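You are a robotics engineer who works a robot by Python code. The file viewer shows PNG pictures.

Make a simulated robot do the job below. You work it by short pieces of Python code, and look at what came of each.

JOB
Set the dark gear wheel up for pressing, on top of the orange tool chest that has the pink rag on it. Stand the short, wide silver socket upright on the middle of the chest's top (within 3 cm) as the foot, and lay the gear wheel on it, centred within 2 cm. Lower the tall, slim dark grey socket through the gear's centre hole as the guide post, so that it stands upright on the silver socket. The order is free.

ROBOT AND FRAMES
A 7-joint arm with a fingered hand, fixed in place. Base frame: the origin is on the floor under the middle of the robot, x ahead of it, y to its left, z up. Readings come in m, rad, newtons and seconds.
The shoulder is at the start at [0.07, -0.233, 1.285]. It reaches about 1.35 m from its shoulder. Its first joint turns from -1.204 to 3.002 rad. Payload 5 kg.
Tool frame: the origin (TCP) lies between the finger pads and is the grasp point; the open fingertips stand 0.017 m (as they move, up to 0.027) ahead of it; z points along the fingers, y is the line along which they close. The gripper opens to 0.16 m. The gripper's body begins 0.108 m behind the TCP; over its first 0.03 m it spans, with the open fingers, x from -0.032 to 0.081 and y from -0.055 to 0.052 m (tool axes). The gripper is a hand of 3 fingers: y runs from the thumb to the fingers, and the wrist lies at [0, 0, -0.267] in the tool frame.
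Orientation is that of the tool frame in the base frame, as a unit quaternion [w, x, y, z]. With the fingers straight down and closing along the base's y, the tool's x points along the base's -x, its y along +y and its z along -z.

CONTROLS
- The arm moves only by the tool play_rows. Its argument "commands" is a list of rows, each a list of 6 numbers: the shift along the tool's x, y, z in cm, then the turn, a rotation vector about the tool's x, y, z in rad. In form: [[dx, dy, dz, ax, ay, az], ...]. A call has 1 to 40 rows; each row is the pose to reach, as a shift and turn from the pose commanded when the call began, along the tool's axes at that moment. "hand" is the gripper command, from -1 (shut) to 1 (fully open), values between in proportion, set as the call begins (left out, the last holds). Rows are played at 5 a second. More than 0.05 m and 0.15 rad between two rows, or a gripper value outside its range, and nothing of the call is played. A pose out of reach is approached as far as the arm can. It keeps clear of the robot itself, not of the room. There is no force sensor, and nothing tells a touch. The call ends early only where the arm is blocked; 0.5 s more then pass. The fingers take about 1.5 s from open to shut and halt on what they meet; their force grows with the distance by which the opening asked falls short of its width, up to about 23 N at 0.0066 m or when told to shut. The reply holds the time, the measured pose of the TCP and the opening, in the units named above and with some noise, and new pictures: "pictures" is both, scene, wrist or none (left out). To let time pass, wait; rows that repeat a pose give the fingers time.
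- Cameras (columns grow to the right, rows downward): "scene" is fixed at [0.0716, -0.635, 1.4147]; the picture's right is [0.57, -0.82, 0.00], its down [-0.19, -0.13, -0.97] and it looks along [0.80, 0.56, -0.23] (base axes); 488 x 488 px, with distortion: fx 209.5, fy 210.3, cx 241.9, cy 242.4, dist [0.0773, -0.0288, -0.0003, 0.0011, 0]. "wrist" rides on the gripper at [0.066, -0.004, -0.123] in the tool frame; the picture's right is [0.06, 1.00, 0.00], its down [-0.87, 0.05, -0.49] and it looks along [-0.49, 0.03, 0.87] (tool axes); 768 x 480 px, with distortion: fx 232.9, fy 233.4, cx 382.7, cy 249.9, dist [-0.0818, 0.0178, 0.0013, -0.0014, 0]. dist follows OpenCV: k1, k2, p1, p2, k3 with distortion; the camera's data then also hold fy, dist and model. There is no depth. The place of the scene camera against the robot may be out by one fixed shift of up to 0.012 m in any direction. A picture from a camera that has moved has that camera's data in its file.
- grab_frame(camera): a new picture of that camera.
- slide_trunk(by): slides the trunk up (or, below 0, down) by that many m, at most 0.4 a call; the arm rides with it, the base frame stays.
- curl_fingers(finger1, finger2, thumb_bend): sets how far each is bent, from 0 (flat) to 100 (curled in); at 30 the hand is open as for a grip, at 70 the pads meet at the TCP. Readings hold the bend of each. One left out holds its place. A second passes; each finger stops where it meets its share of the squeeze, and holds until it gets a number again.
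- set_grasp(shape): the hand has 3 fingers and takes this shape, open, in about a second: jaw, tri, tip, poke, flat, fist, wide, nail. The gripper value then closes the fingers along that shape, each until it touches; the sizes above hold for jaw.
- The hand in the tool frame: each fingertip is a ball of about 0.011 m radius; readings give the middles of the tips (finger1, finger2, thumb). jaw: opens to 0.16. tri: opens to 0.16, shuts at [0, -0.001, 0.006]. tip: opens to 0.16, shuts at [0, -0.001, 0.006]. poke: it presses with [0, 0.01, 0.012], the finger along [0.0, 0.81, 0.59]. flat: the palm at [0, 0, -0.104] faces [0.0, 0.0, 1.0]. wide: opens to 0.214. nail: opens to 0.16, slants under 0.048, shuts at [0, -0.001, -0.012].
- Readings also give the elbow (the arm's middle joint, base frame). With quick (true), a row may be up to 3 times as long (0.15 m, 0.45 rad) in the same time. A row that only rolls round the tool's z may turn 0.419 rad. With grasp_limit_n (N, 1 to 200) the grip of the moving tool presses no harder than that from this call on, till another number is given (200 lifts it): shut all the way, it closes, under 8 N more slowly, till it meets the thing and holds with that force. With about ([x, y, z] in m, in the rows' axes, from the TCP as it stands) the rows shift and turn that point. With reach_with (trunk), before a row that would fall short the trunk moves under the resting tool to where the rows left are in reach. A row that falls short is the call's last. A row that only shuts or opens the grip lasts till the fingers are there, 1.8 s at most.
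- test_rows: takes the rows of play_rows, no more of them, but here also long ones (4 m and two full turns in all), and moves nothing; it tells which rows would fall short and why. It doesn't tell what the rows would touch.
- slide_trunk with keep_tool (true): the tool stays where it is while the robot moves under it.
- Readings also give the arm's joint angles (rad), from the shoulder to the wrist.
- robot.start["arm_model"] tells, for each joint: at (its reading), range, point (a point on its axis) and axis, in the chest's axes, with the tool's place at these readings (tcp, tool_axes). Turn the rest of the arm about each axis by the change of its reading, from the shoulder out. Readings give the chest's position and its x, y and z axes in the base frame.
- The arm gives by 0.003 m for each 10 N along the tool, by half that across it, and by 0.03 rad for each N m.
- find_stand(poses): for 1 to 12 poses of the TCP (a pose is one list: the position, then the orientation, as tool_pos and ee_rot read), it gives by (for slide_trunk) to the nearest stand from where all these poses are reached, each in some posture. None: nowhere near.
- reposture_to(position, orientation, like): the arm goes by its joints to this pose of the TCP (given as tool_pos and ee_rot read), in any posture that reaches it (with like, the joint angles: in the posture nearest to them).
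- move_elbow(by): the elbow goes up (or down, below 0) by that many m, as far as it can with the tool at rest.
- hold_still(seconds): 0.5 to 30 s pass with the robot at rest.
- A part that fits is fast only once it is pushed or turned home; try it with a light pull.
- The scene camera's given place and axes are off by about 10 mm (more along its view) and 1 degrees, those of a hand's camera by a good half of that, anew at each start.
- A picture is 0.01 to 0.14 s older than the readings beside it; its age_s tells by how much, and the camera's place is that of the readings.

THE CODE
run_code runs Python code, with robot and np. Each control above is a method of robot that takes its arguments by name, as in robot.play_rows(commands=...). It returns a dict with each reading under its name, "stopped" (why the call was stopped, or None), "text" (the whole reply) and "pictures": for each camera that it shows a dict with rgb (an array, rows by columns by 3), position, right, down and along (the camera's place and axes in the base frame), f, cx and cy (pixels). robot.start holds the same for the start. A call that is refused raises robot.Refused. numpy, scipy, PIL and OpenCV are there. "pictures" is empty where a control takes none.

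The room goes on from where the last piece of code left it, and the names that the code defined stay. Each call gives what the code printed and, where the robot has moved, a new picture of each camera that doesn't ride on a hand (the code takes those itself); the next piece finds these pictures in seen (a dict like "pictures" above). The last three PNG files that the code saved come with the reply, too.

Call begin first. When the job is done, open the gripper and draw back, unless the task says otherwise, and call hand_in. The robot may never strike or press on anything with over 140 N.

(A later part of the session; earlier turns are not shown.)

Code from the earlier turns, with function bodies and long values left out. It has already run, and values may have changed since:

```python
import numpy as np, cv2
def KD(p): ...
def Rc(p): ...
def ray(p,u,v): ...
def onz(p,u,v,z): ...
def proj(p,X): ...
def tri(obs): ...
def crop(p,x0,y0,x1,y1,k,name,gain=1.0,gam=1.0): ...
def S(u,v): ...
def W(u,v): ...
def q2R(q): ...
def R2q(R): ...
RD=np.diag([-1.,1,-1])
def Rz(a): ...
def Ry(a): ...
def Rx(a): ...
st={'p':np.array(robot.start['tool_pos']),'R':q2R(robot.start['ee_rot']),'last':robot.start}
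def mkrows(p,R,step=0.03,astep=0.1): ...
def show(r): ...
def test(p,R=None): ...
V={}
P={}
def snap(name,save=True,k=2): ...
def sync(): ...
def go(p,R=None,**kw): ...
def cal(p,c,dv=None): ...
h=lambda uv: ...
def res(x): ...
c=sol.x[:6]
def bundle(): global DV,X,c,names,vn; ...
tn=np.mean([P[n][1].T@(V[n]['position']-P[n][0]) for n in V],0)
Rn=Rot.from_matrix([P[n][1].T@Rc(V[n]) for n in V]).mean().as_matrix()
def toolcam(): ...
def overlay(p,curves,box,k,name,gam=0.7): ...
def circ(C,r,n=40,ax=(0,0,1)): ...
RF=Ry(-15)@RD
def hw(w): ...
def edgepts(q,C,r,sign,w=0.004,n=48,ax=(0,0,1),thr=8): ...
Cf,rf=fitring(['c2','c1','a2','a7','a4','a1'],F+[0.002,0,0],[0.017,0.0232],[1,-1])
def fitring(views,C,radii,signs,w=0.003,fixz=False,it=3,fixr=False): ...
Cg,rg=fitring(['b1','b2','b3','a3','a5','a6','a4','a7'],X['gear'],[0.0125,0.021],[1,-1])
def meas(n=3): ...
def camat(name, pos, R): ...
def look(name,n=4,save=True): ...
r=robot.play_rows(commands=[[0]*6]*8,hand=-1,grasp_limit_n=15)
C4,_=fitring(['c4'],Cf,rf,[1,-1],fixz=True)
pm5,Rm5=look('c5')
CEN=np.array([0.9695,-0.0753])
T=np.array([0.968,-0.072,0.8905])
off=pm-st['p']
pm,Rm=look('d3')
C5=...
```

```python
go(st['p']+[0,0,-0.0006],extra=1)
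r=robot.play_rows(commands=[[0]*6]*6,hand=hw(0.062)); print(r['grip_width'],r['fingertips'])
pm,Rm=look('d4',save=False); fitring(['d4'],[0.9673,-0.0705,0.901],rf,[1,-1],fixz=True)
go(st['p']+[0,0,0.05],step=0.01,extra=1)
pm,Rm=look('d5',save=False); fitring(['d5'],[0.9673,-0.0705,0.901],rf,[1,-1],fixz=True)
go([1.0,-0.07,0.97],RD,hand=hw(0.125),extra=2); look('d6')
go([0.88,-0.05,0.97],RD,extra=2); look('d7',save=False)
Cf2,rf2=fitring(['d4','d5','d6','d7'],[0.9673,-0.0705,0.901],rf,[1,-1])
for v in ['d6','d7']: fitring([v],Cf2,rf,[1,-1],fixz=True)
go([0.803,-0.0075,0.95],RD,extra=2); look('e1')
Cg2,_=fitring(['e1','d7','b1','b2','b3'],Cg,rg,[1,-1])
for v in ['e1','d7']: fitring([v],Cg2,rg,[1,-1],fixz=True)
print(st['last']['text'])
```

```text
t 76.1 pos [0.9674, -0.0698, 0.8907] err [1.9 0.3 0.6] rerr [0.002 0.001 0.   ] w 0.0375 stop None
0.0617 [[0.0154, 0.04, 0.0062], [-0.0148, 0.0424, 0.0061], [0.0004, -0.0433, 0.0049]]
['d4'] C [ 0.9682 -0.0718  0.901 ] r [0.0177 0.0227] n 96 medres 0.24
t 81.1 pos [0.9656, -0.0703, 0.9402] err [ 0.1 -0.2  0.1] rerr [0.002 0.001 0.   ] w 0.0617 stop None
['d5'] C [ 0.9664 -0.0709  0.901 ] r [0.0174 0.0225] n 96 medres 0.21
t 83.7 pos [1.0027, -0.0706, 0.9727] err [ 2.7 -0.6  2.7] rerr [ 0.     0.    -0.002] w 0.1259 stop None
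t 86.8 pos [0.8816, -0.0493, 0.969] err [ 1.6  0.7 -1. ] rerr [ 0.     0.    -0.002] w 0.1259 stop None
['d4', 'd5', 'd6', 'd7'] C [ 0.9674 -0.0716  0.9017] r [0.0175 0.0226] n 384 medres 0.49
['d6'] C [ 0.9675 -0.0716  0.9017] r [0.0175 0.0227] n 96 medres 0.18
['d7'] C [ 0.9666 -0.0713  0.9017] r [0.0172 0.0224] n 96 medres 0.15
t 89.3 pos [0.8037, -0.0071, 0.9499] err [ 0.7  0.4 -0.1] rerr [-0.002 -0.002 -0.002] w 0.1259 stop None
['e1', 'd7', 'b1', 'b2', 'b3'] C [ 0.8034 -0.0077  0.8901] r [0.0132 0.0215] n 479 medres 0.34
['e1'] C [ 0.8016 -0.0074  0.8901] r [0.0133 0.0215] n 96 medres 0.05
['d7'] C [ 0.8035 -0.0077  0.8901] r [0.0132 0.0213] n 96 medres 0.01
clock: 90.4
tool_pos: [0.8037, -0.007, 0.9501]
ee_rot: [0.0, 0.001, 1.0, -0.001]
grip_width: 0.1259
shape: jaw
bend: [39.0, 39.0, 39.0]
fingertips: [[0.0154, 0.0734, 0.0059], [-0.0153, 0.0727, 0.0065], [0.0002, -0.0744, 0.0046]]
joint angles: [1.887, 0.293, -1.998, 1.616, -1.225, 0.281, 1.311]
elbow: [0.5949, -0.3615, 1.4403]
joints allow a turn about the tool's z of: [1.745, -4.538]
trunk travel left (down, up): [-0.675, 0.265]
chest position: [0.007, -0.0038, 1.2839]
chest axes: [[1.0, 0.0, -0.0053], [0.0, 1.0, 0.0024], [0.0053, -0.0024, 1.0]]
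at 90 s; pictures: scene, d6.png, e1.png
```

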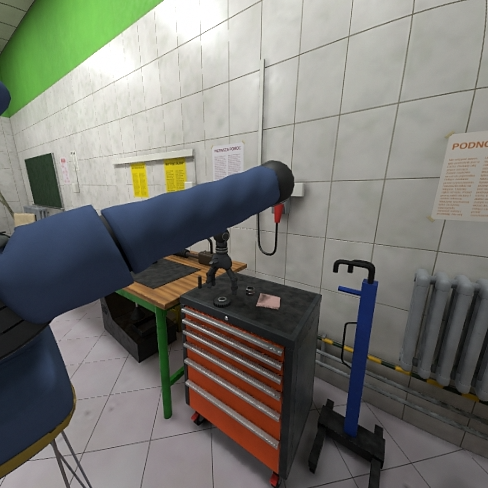

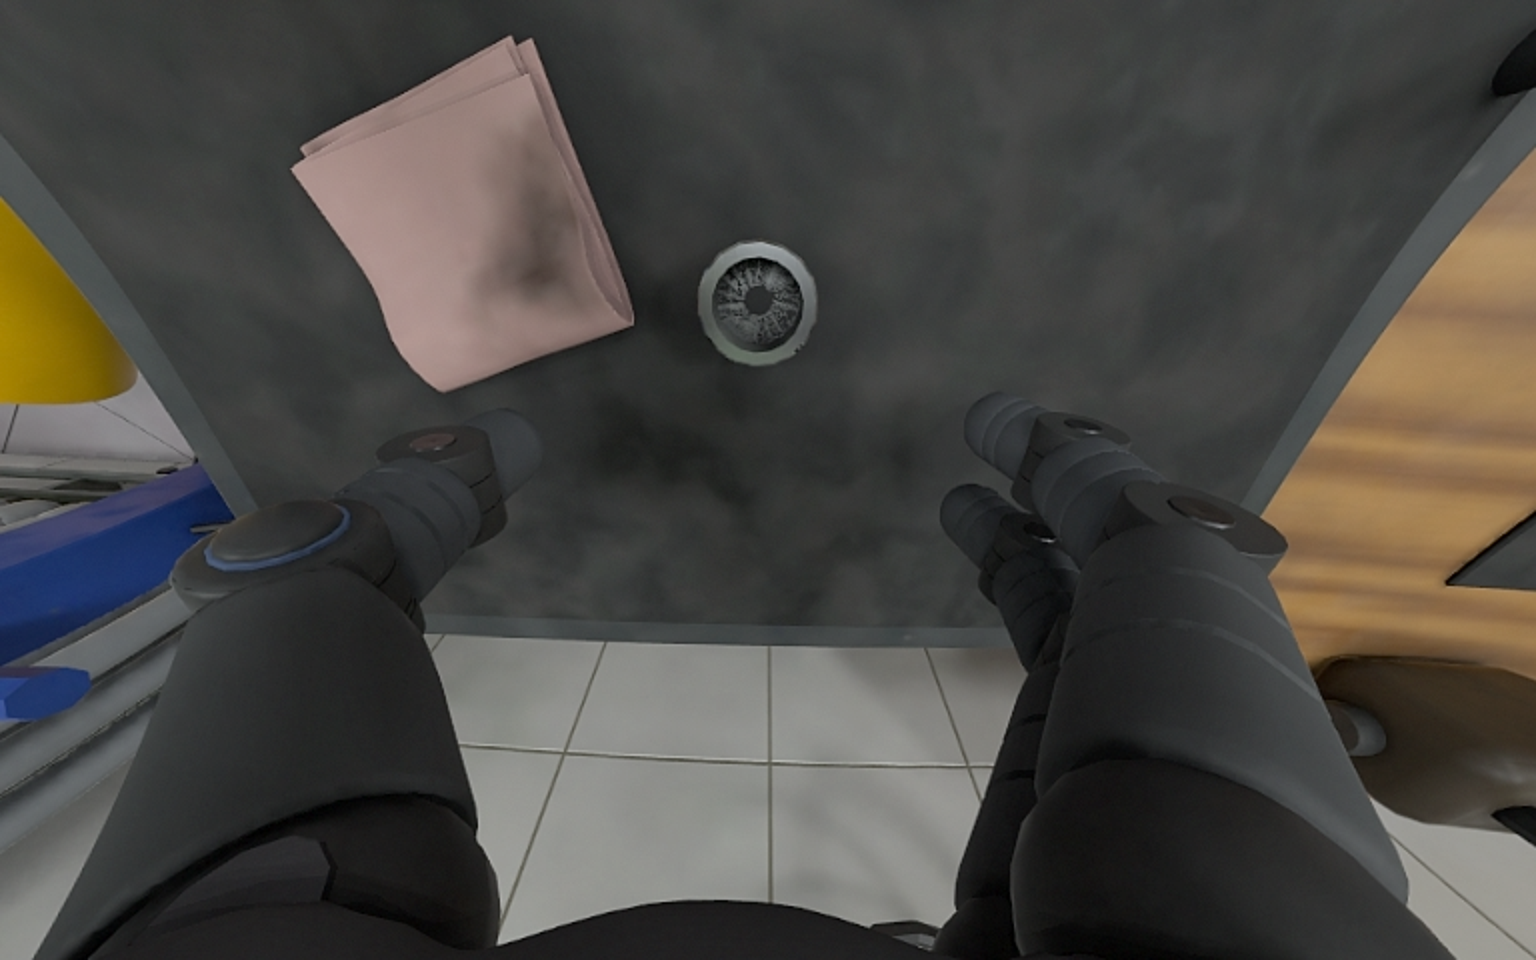

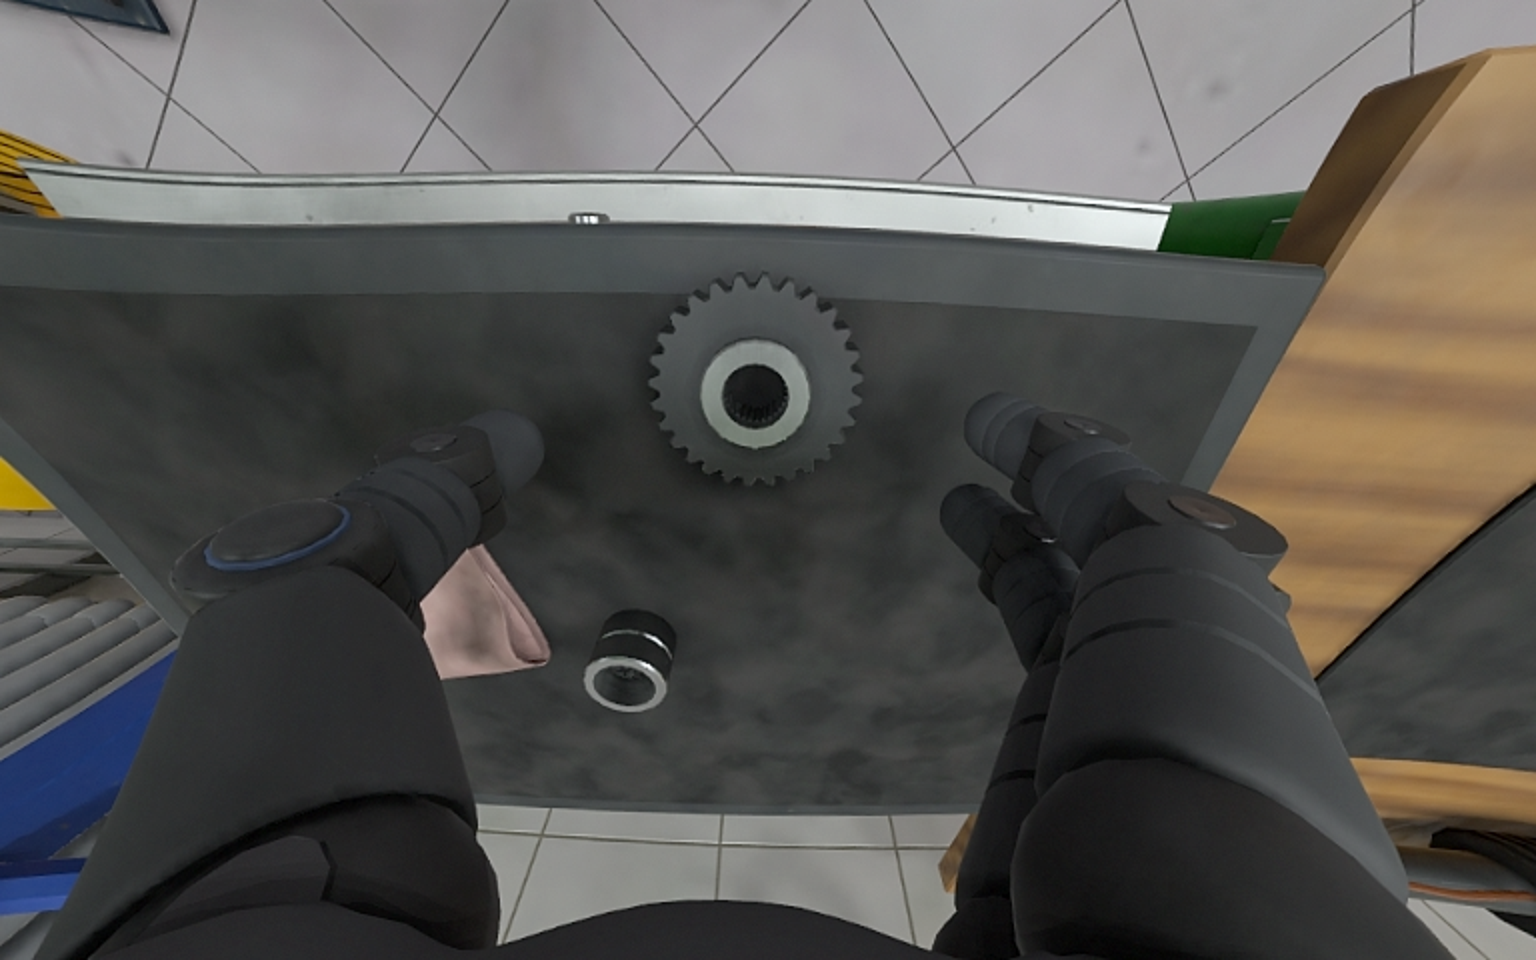

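```python
Gg=np.array([0.8025,-0.0070,0.8835])
off=np.array([0.001,0.0002,0.0])
go(Gg-off+[0,0,0.02],RD,step=0.015,extra=1); pm,Rm=look('e2',n=1,save=False)
Ce,_=fitring(['e2'],Cg2,rg,[1,-1],fixz=True); print(pm,Ce-pm)
go(Gg-off+[0,0,0.005],RD,step=0.005,extra=1); pm,Rm=look('e3',n=1)
Ce,_=fitring(['e3'],Cg2,rg,[1,-1],fixz=True); print(pm,Ce-pm)
q=cal(V['e3'],c); u,v=map(int,proj(q,Ce)[0])
overlay(q,[proj(q,circ(Ce,r_)) for r_ in rg]+[proj(q,circ([Ce[0],Ce[1],z],0.0445,80)) for z in (0.865,0.882)],(u-130,v-110,u+130,v+60),6,'o1.png',gam=0.55)
```

```text
t 91.9 pos [0.803, -0.007, 0.9039] err [1.5 0.2 0.4] rerr [-0.002  0.    -0.002] w 0.1259 stop None
['e2'] C [ 0.8028 -0.0078  0.8901] r [0.0133 0.0215] n 96 medres 0.03
[ 0.8032 -0.0071  0.9038] [-0.0004 -0.0007 -0.0137]
t 93.2 pos [0.8024, -0.0072, 0.8884] err [ 0.9  0.  -0.1] rerr [-0.002  0.    -0.002] w 0.1259 stop None
['e3'] C [ 0.8021 -0.008   0.8901] r [0.0133 0.0215] n 96 medres 0.03
[ 0.8018 -0.0079  0.8888] [ 0.0003 -0.0001  0.0013]
at 94 s; pictures: scene, e3.png, o1.png
```

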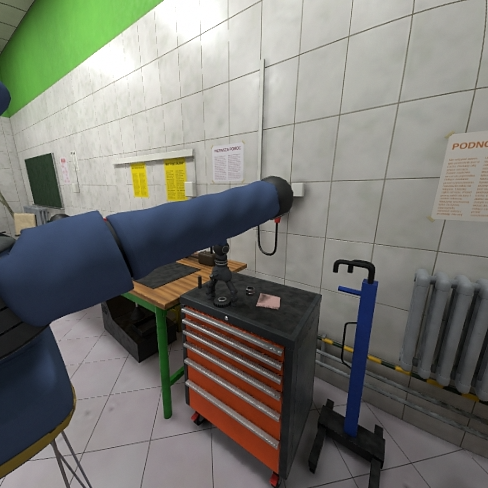

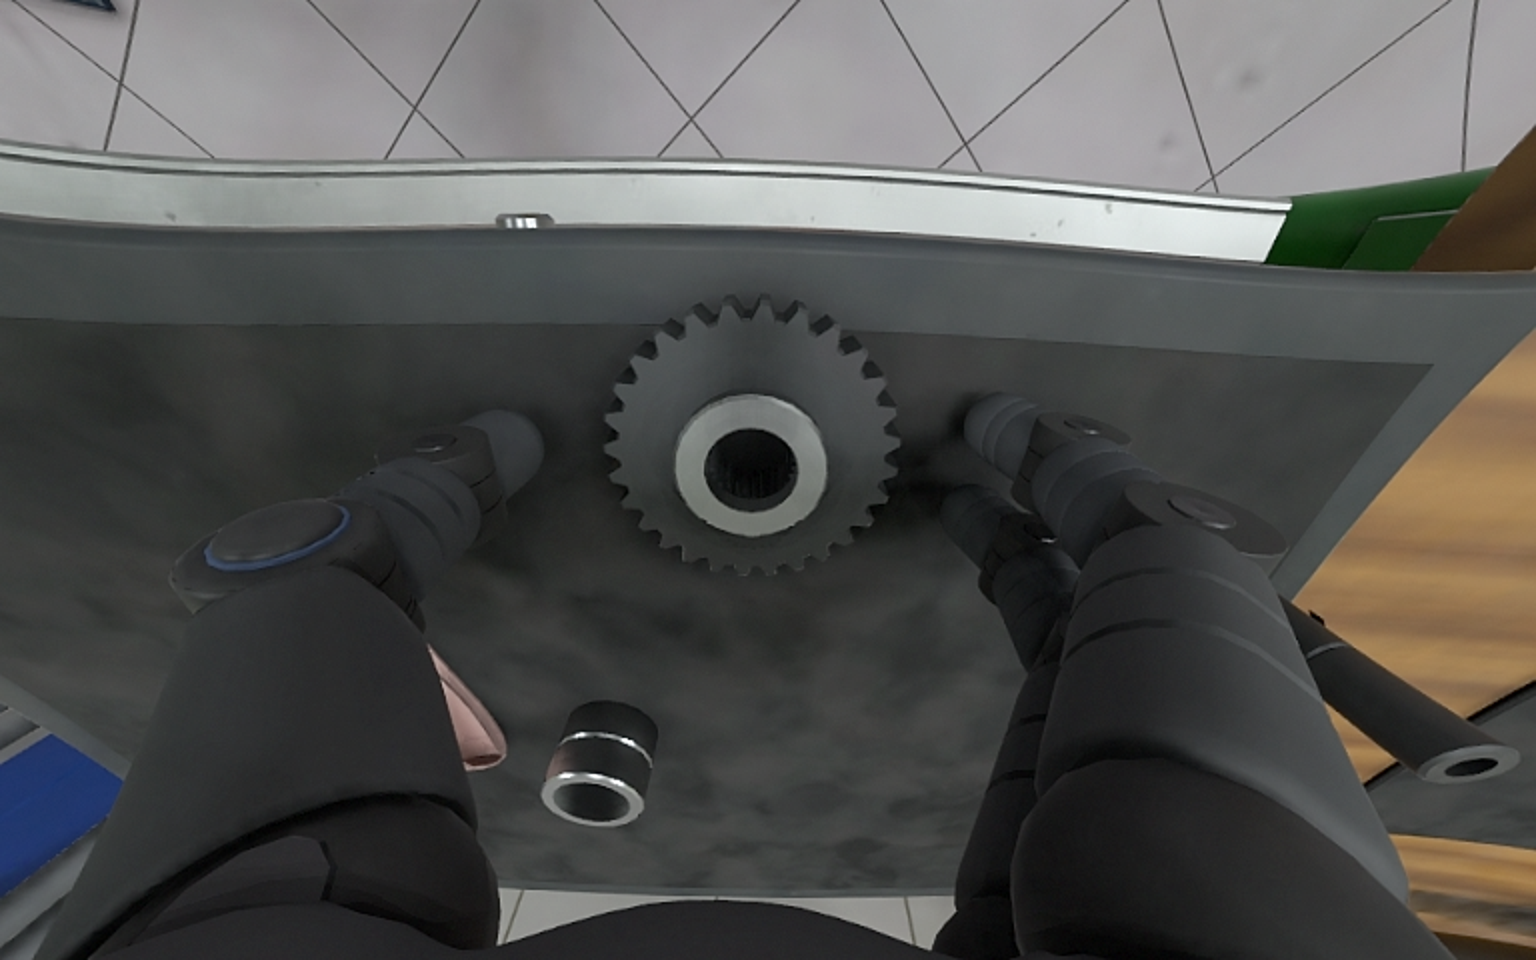

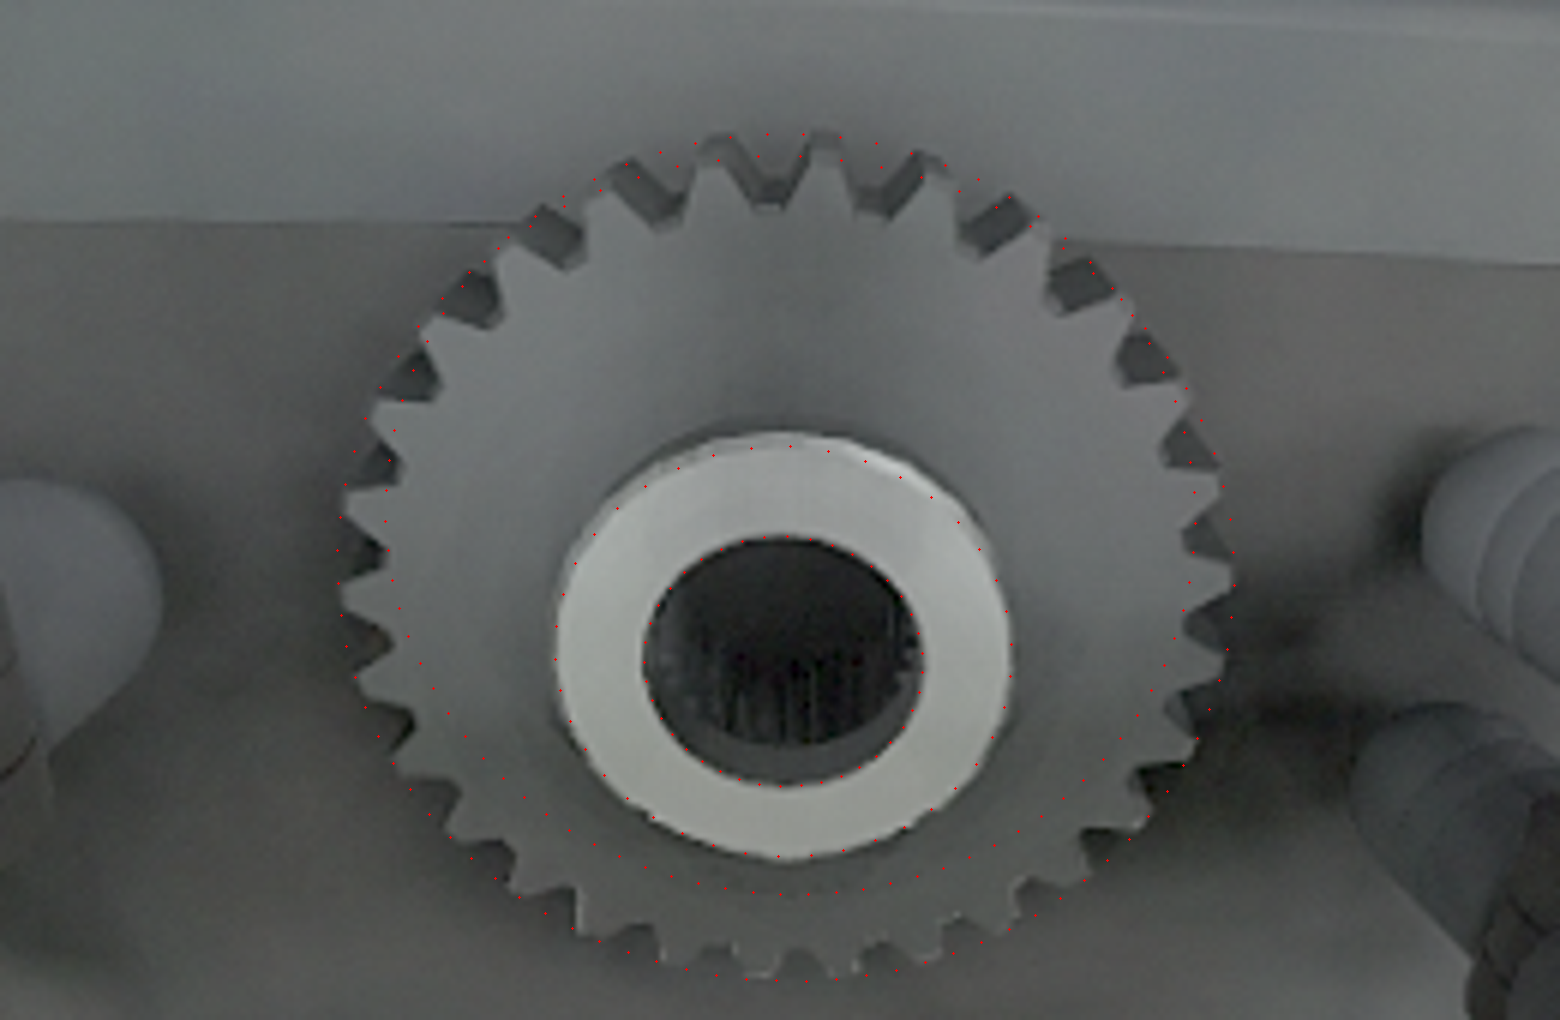

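```python
go(st['p']+[0,0,-0.0053],step=0.003,extra=1)
r=robot.play_rows(commands=[[0]*6]*8,hand=-1,grasp_limit_n=200); print(r['tool_pos'],r['grip_width'],r['fingertips'])
pm,Rm=look('e4',n=1,save=False)
Ce,_=fitring(['e4'],Cg2,rg,[1,-1],fixz=True); ge=Rm.T@(Ce-pm); print(pm,ge); zpick=st['p'][2]; zpickm=pm[2]
go(st['p']+[0,0,0.012],step=0.004,extra=2)
pm,Rm=look('e5',n=1); print(st['last']['grip_width'],st['last']['fingertips'])
Ce,_=fitring(['e5'],pm+Rm@ge,rg,[1,-1],fixr=True); print(pm,Rm.T@(Ce-pm))
crop(V['e4'],260,130,500,310,5,'o1.png',gam=0.6);crop(V['e5'],260,130,500,310,5,'o2.png',gam=0.6)
```

```text
t 94.2 pos [0.8029, -0.0077, 0.884] err [ 1.4 -0.5  0.8] rerr [-0.002  0.    -0.002] w 0.1259 stop None
[0.8029, -0.0074, 0.8842] 0.08 [[0.0151, 0.0506, 0.0061], [-0.0152, 0.0495, 0.0061], [-0.0003, -0.0523, 0.0039]]
['e4'] C [ 0.8028 -0.0074  0.8901] r [0.0135 0.0217] n 96 medres 0.04
[ 0.8029 -0.0074  0.8842] [ 0.0001 -0.     -0.0059]
t 99.2 pos [0.8035, -0.0064, 0.8961] err [2.  0.8 0.9] rerr [-0.002  0.    -0.002] w 0.0801 stop None
0.0801 [[0.0151, 0.0506, 0.0061], [-0.0152, 0.0495, 0.0061], [-0.0001, -0.0522, 0.0045]]
['e5'] C [ 0.8024 -0.0067  0.9035] r [0.0131 0.0215] n 96 medres 0.27
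[ 0.8037 -0.0065  0.896 ] [ 0.0013 -0.0002 -0.0075]
at 100 s; pictures: scene, e5.png, o1.png, o2.png
```

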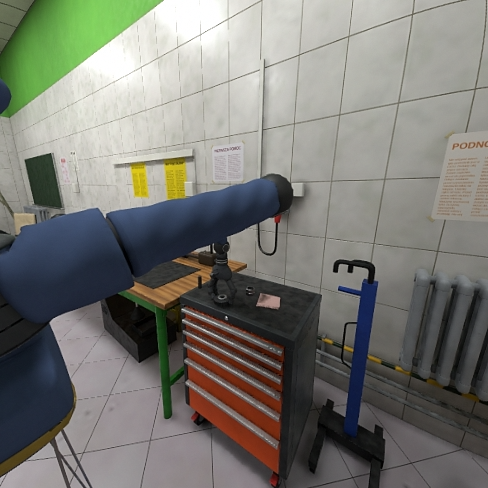

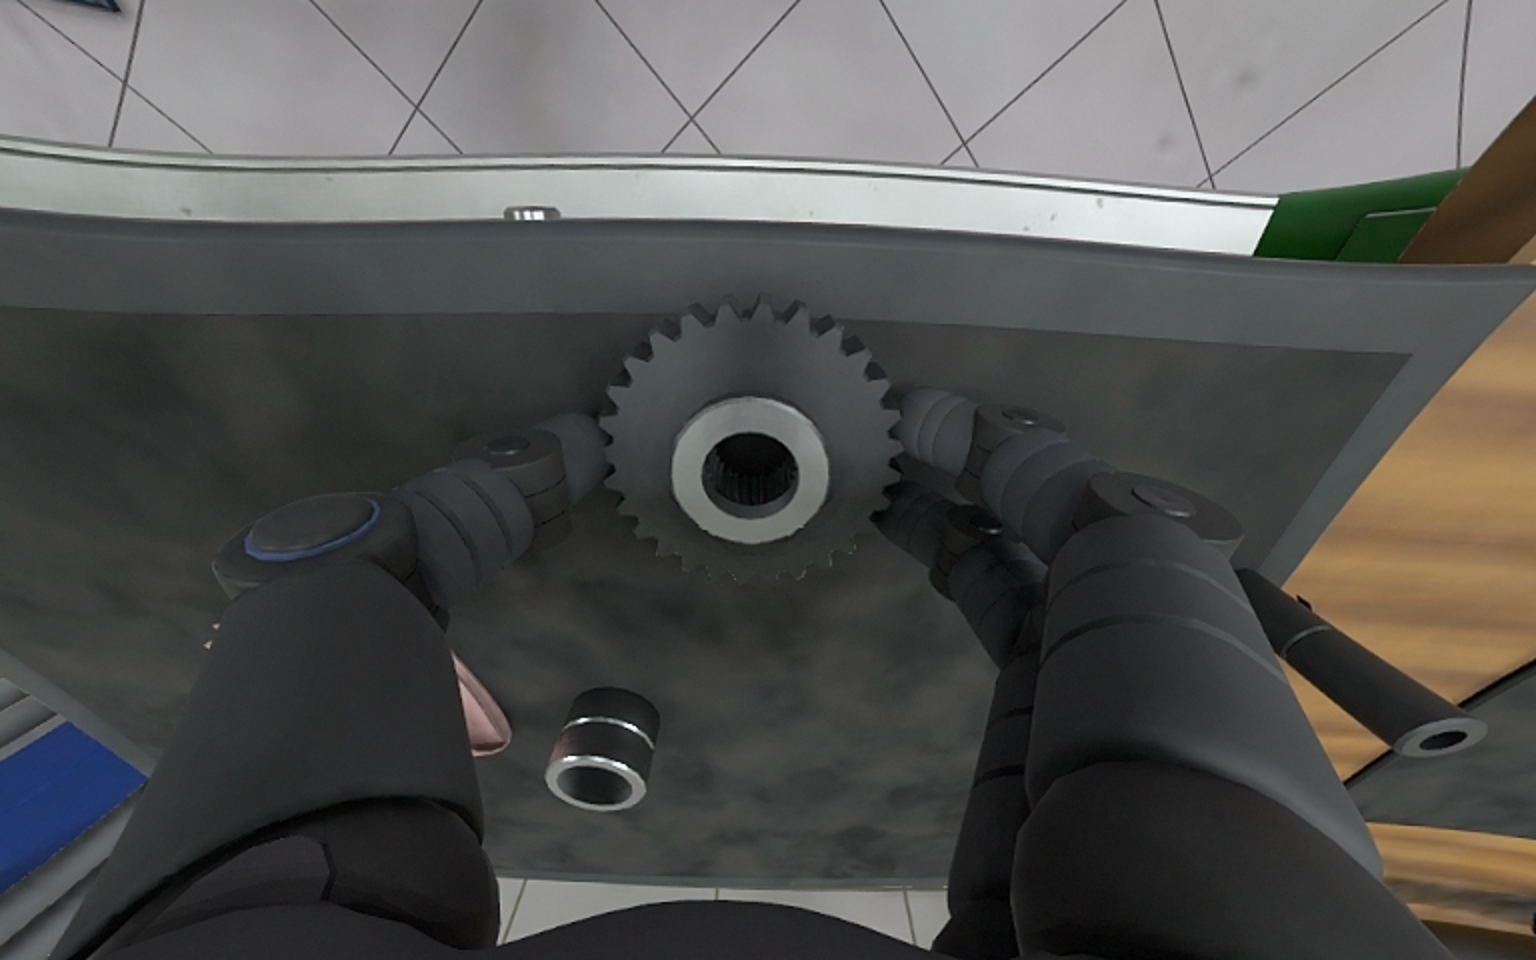

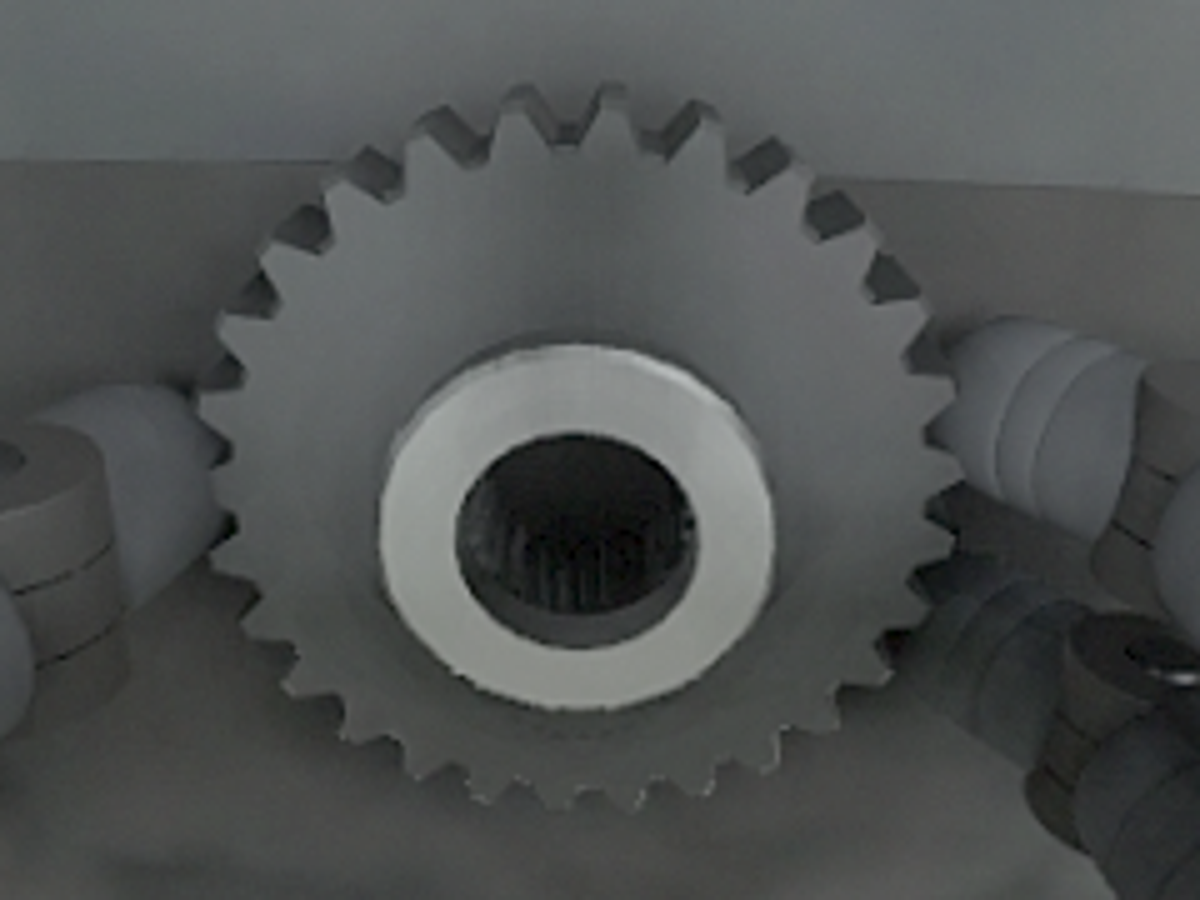

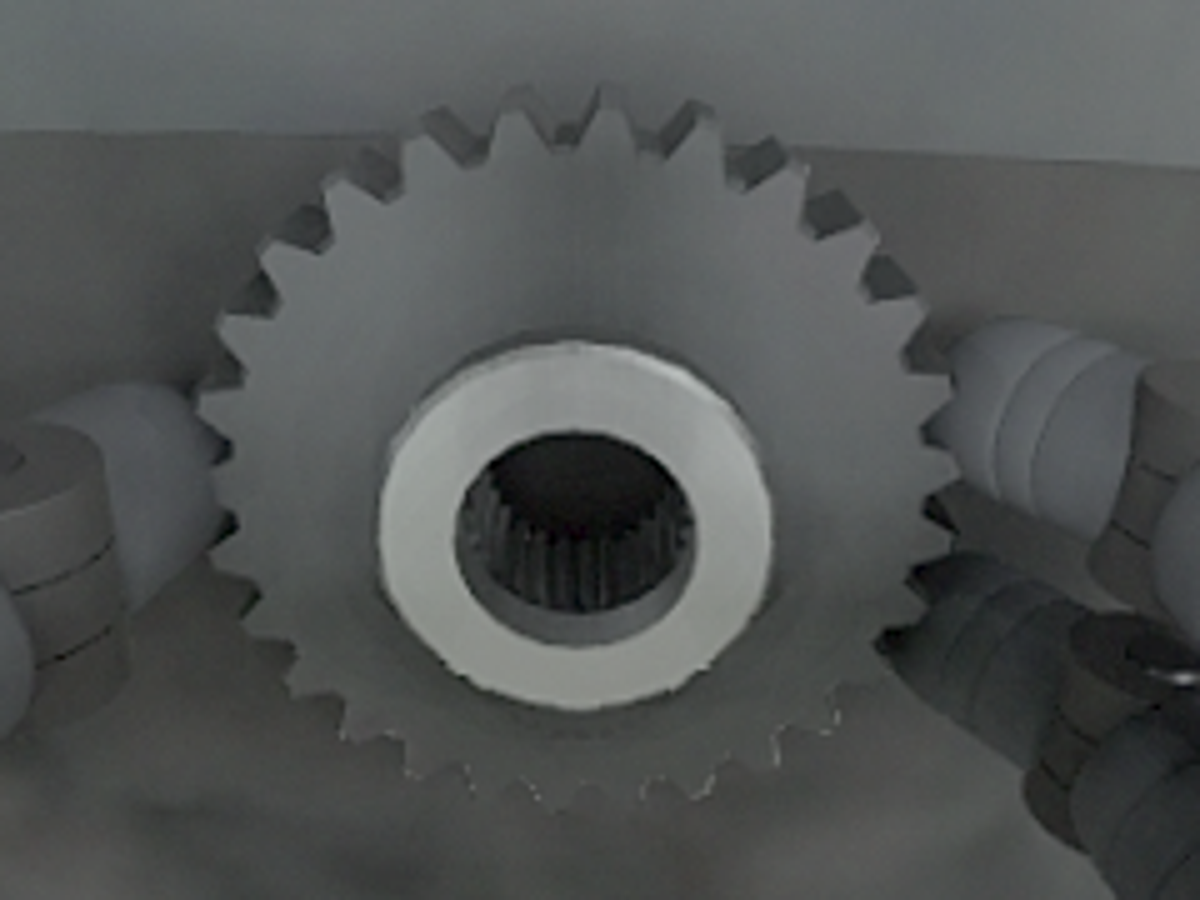

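```python
go([0.8015,-0.0072,0.95],RD,step=0.012)
go([0.885,-0.0716,0.95],RD,step=0.015,extra=2); pm,Rm=look('f1',n=1)
Ca,_=fitring(['f1'],Cf2,rf,[1,-1],fixz=True)
Ce,_=fitring(['f1'],pm+Rm@ge,rg,[1,-1],fixz=True); print(pm,Rm.T@(Ce-pm))
go([0.9660,-0.0714,0.935],RD,step=0.012,extra=2); pm,Rm=look('f2',n=1)
Ce,_=fitring(['f2'],pm+Rm@ge,rg,[1,-1],fixz=True); print(pm,Rm.T@(Ce-pm),st['last']['grip_width'])
crop(V['f2'],260,130,500,310,5,'o1.png',gam=0.6)
```

```text
t 101.0 pos [0.8041, -0.0079, 0.9503] err [ 2.6 -0.7  0.3] rerr [ 0.    -0.002 -0.002] w 0.0801 stop None
t 103.2 pos [0.8868, -0.0716, 0.9501] err [1.8 0.  0.1] rerr [ 0.     0.    -0.002] w 0.0801 stop None
['f1'] C [ 0.9675 -0.0716  0.9017] r [0.0174 0.0225] n 60 medres 0.14
['f1'] C [ 0.8867 -0.0719  0.9559] r [0.0134 0.0217] n 96 medres 0.05
[ 0.887  -0.0717  0.95  ] [ 0.0003 -0.0002 -0.0059]
t 105.5 pos [0.9692, -0.0714, 0.9365] err [3.2 0.  1.5] rerr [ 0.     0.002 -0.002] w 0.0801 stop None
['f2'] C [ 0.9689 -0.0713  0.9424] r [0.0134 0.0218] n 96 medres 0.24
[ 0.9693 -0.0711  0.9365] [ 0.0004 -0.0002 -0.0059] 0.0801
at 106 s; pictures: scene, f1.png, f2.png, o1.png
```

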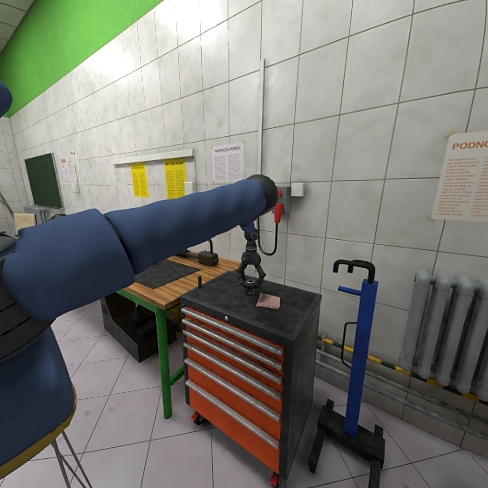

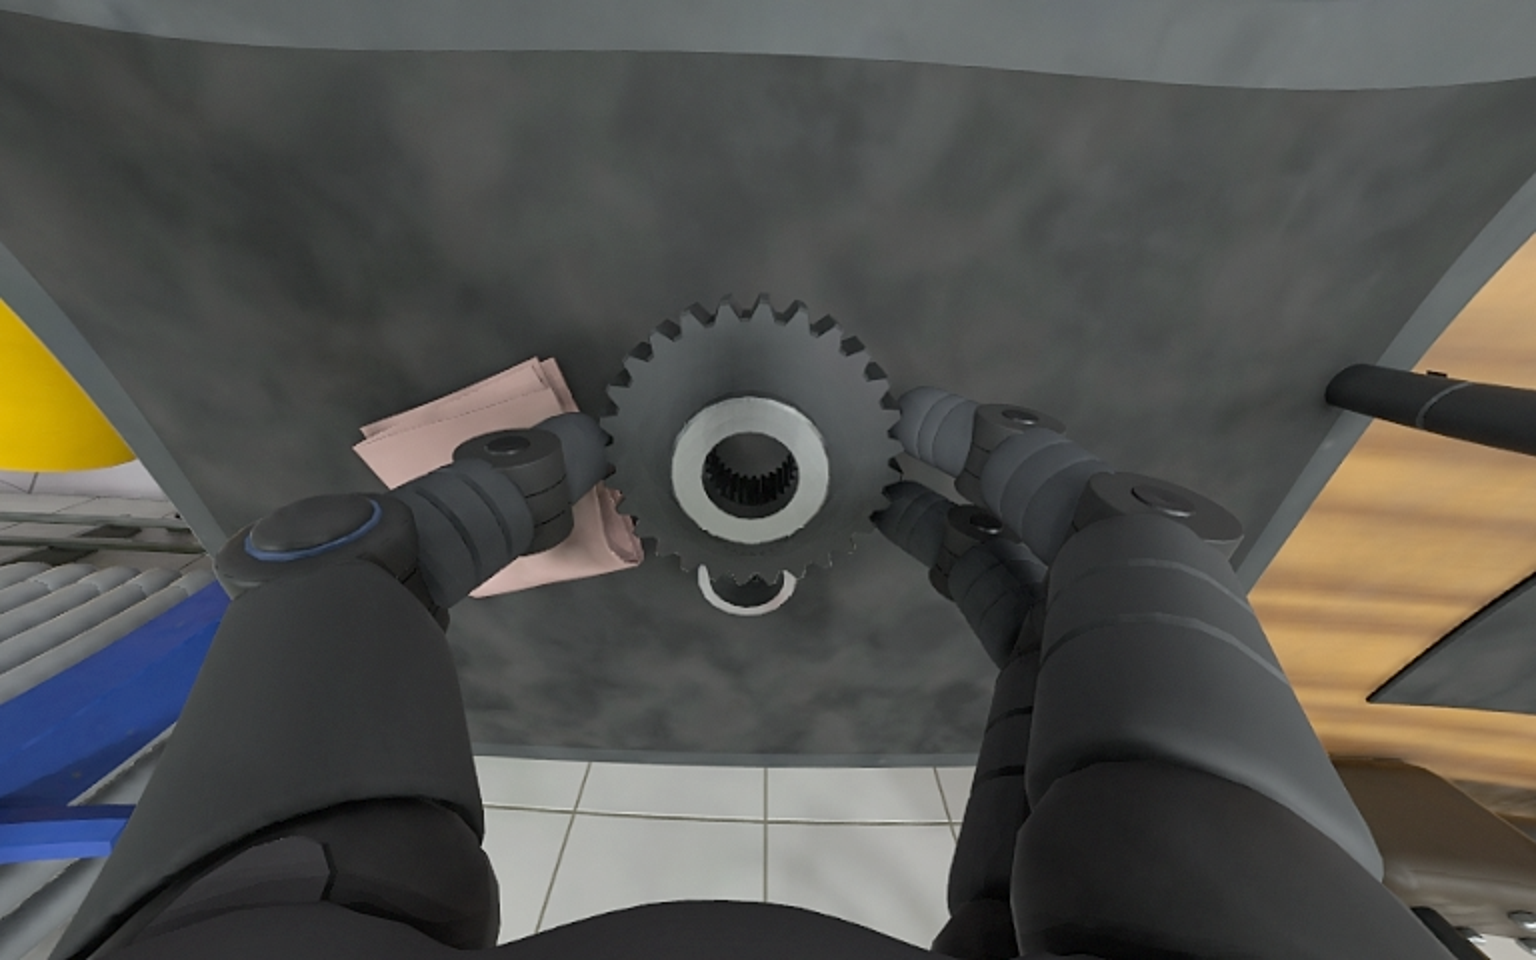

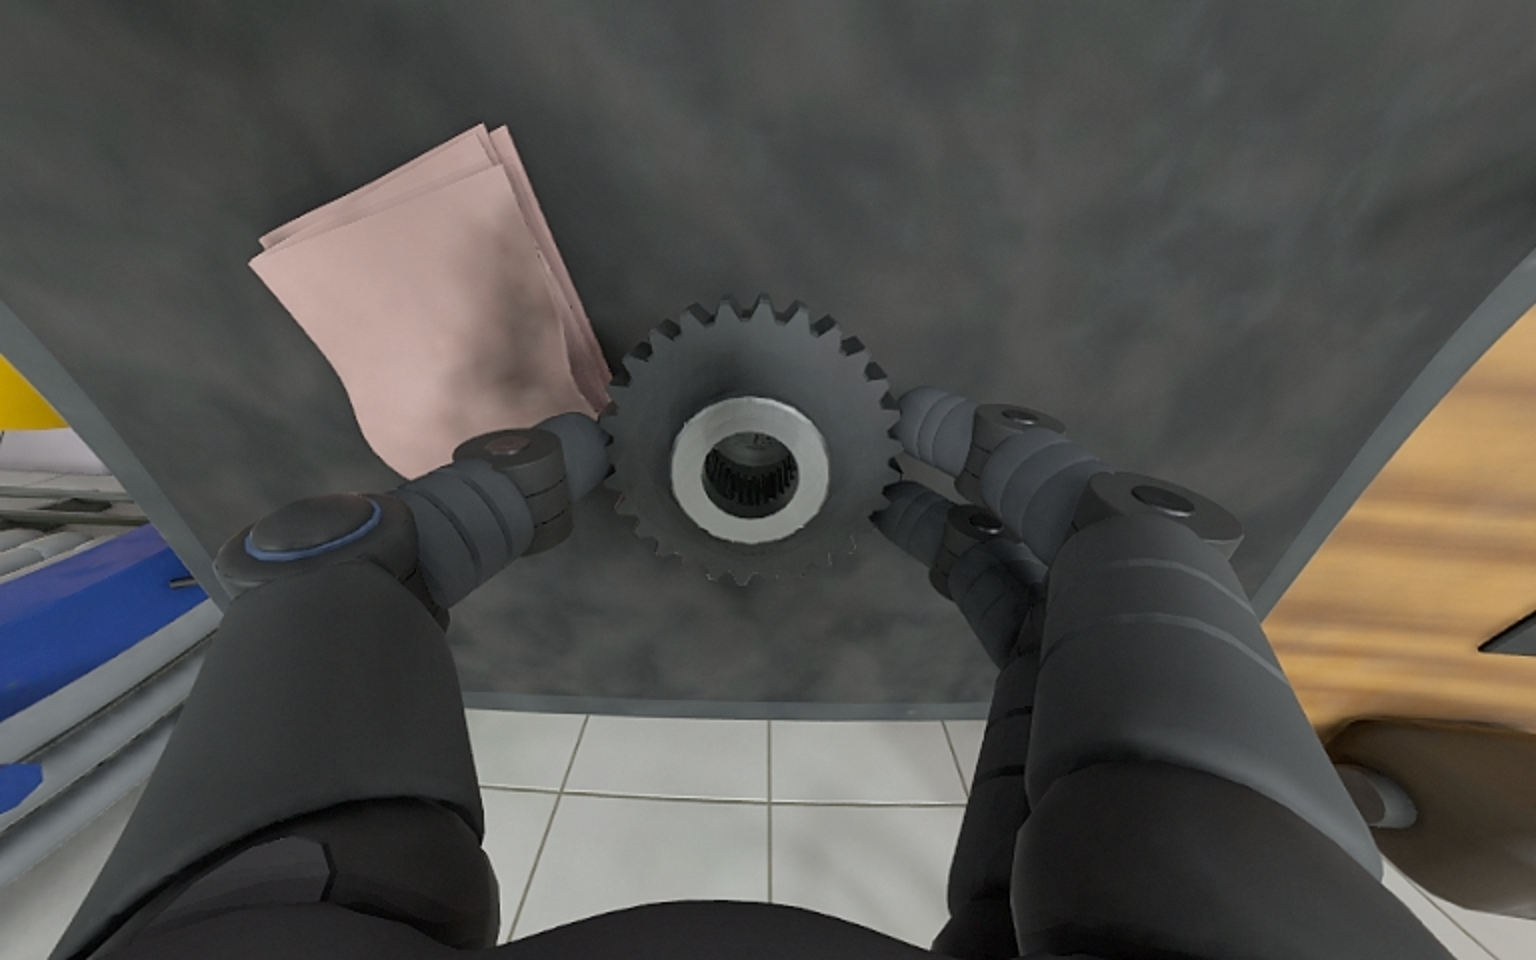

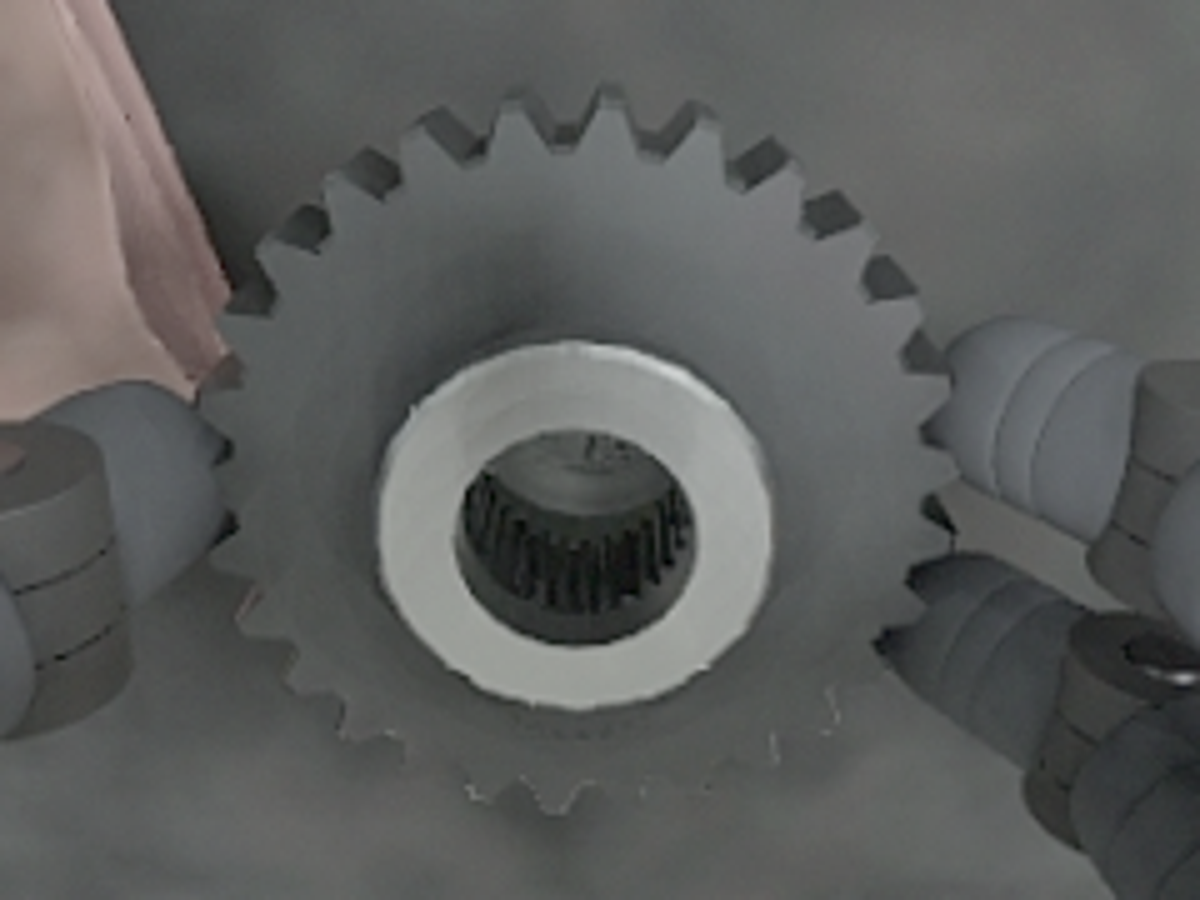

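```python
go([0.9655,-0.0714,0.9235],RD,step=0.004,extra=1); pm,Rm=look('f3',n=1,save=False)
Ce,_=fitring(['f3'],pm+Rm@ge,rg,[1,-1],fixz=True); print(pm,Rm.T@(Ce-pm),st['last']['grip_width'])
go([0.9655,-0.0714,0.9188],RD,step=0.0015,extra=1); pm,Rm=look('f4',n=1,save=False)
Ce,_=fitring(['f4'],pm+Rm@ge,rg,[1,-1],fixz=True); print(pm,Rm.T@(Ce-pm),st['last']['grip_width'])
crop(V['f3'],260,130,500,310,5,'o1.png',gam=0.6);crop(V['f4'],260,130,500,310,5,'o2.png',gam=0.6)
s2=robot.grab_frame(camera='scene')['pictures']['scene']; crop(s2,220,255,290,315,14,'s.png',gam=0.6)
```

```text
t 106.7 pos [0.9683, -0.0712, 0.9227] err [ 2.8  0.2 -0.8] rerr [-0.002  0.    -0.002] w 0.0801 stop None
['f3'] C [ 0.9679 -0.0715  0.929 ] r [0.0134 0.0218] n 96 medres 0.24
[ 0.9683 -0.0713  0.9231] [ 0.0004 -0.0002 -0.0059] 0.0801
t 108.0 pos [0.9662, -0.0703, 0.9208] err [0.7 1.1 2. ] rerr [ 0.     0.    -0.002] w 0.0799 stop None
['f4'] C [ 0.9661 -0.0707  0.9266] r [0.0134 0.0218] n 96 medres 0.24
[ 0.9661 -0.0703  0.9207] [-0.     -0.0004 -0.0059] 0.0799
at 108 s; pictures: scene, o1.png, o2.png, s.png
```

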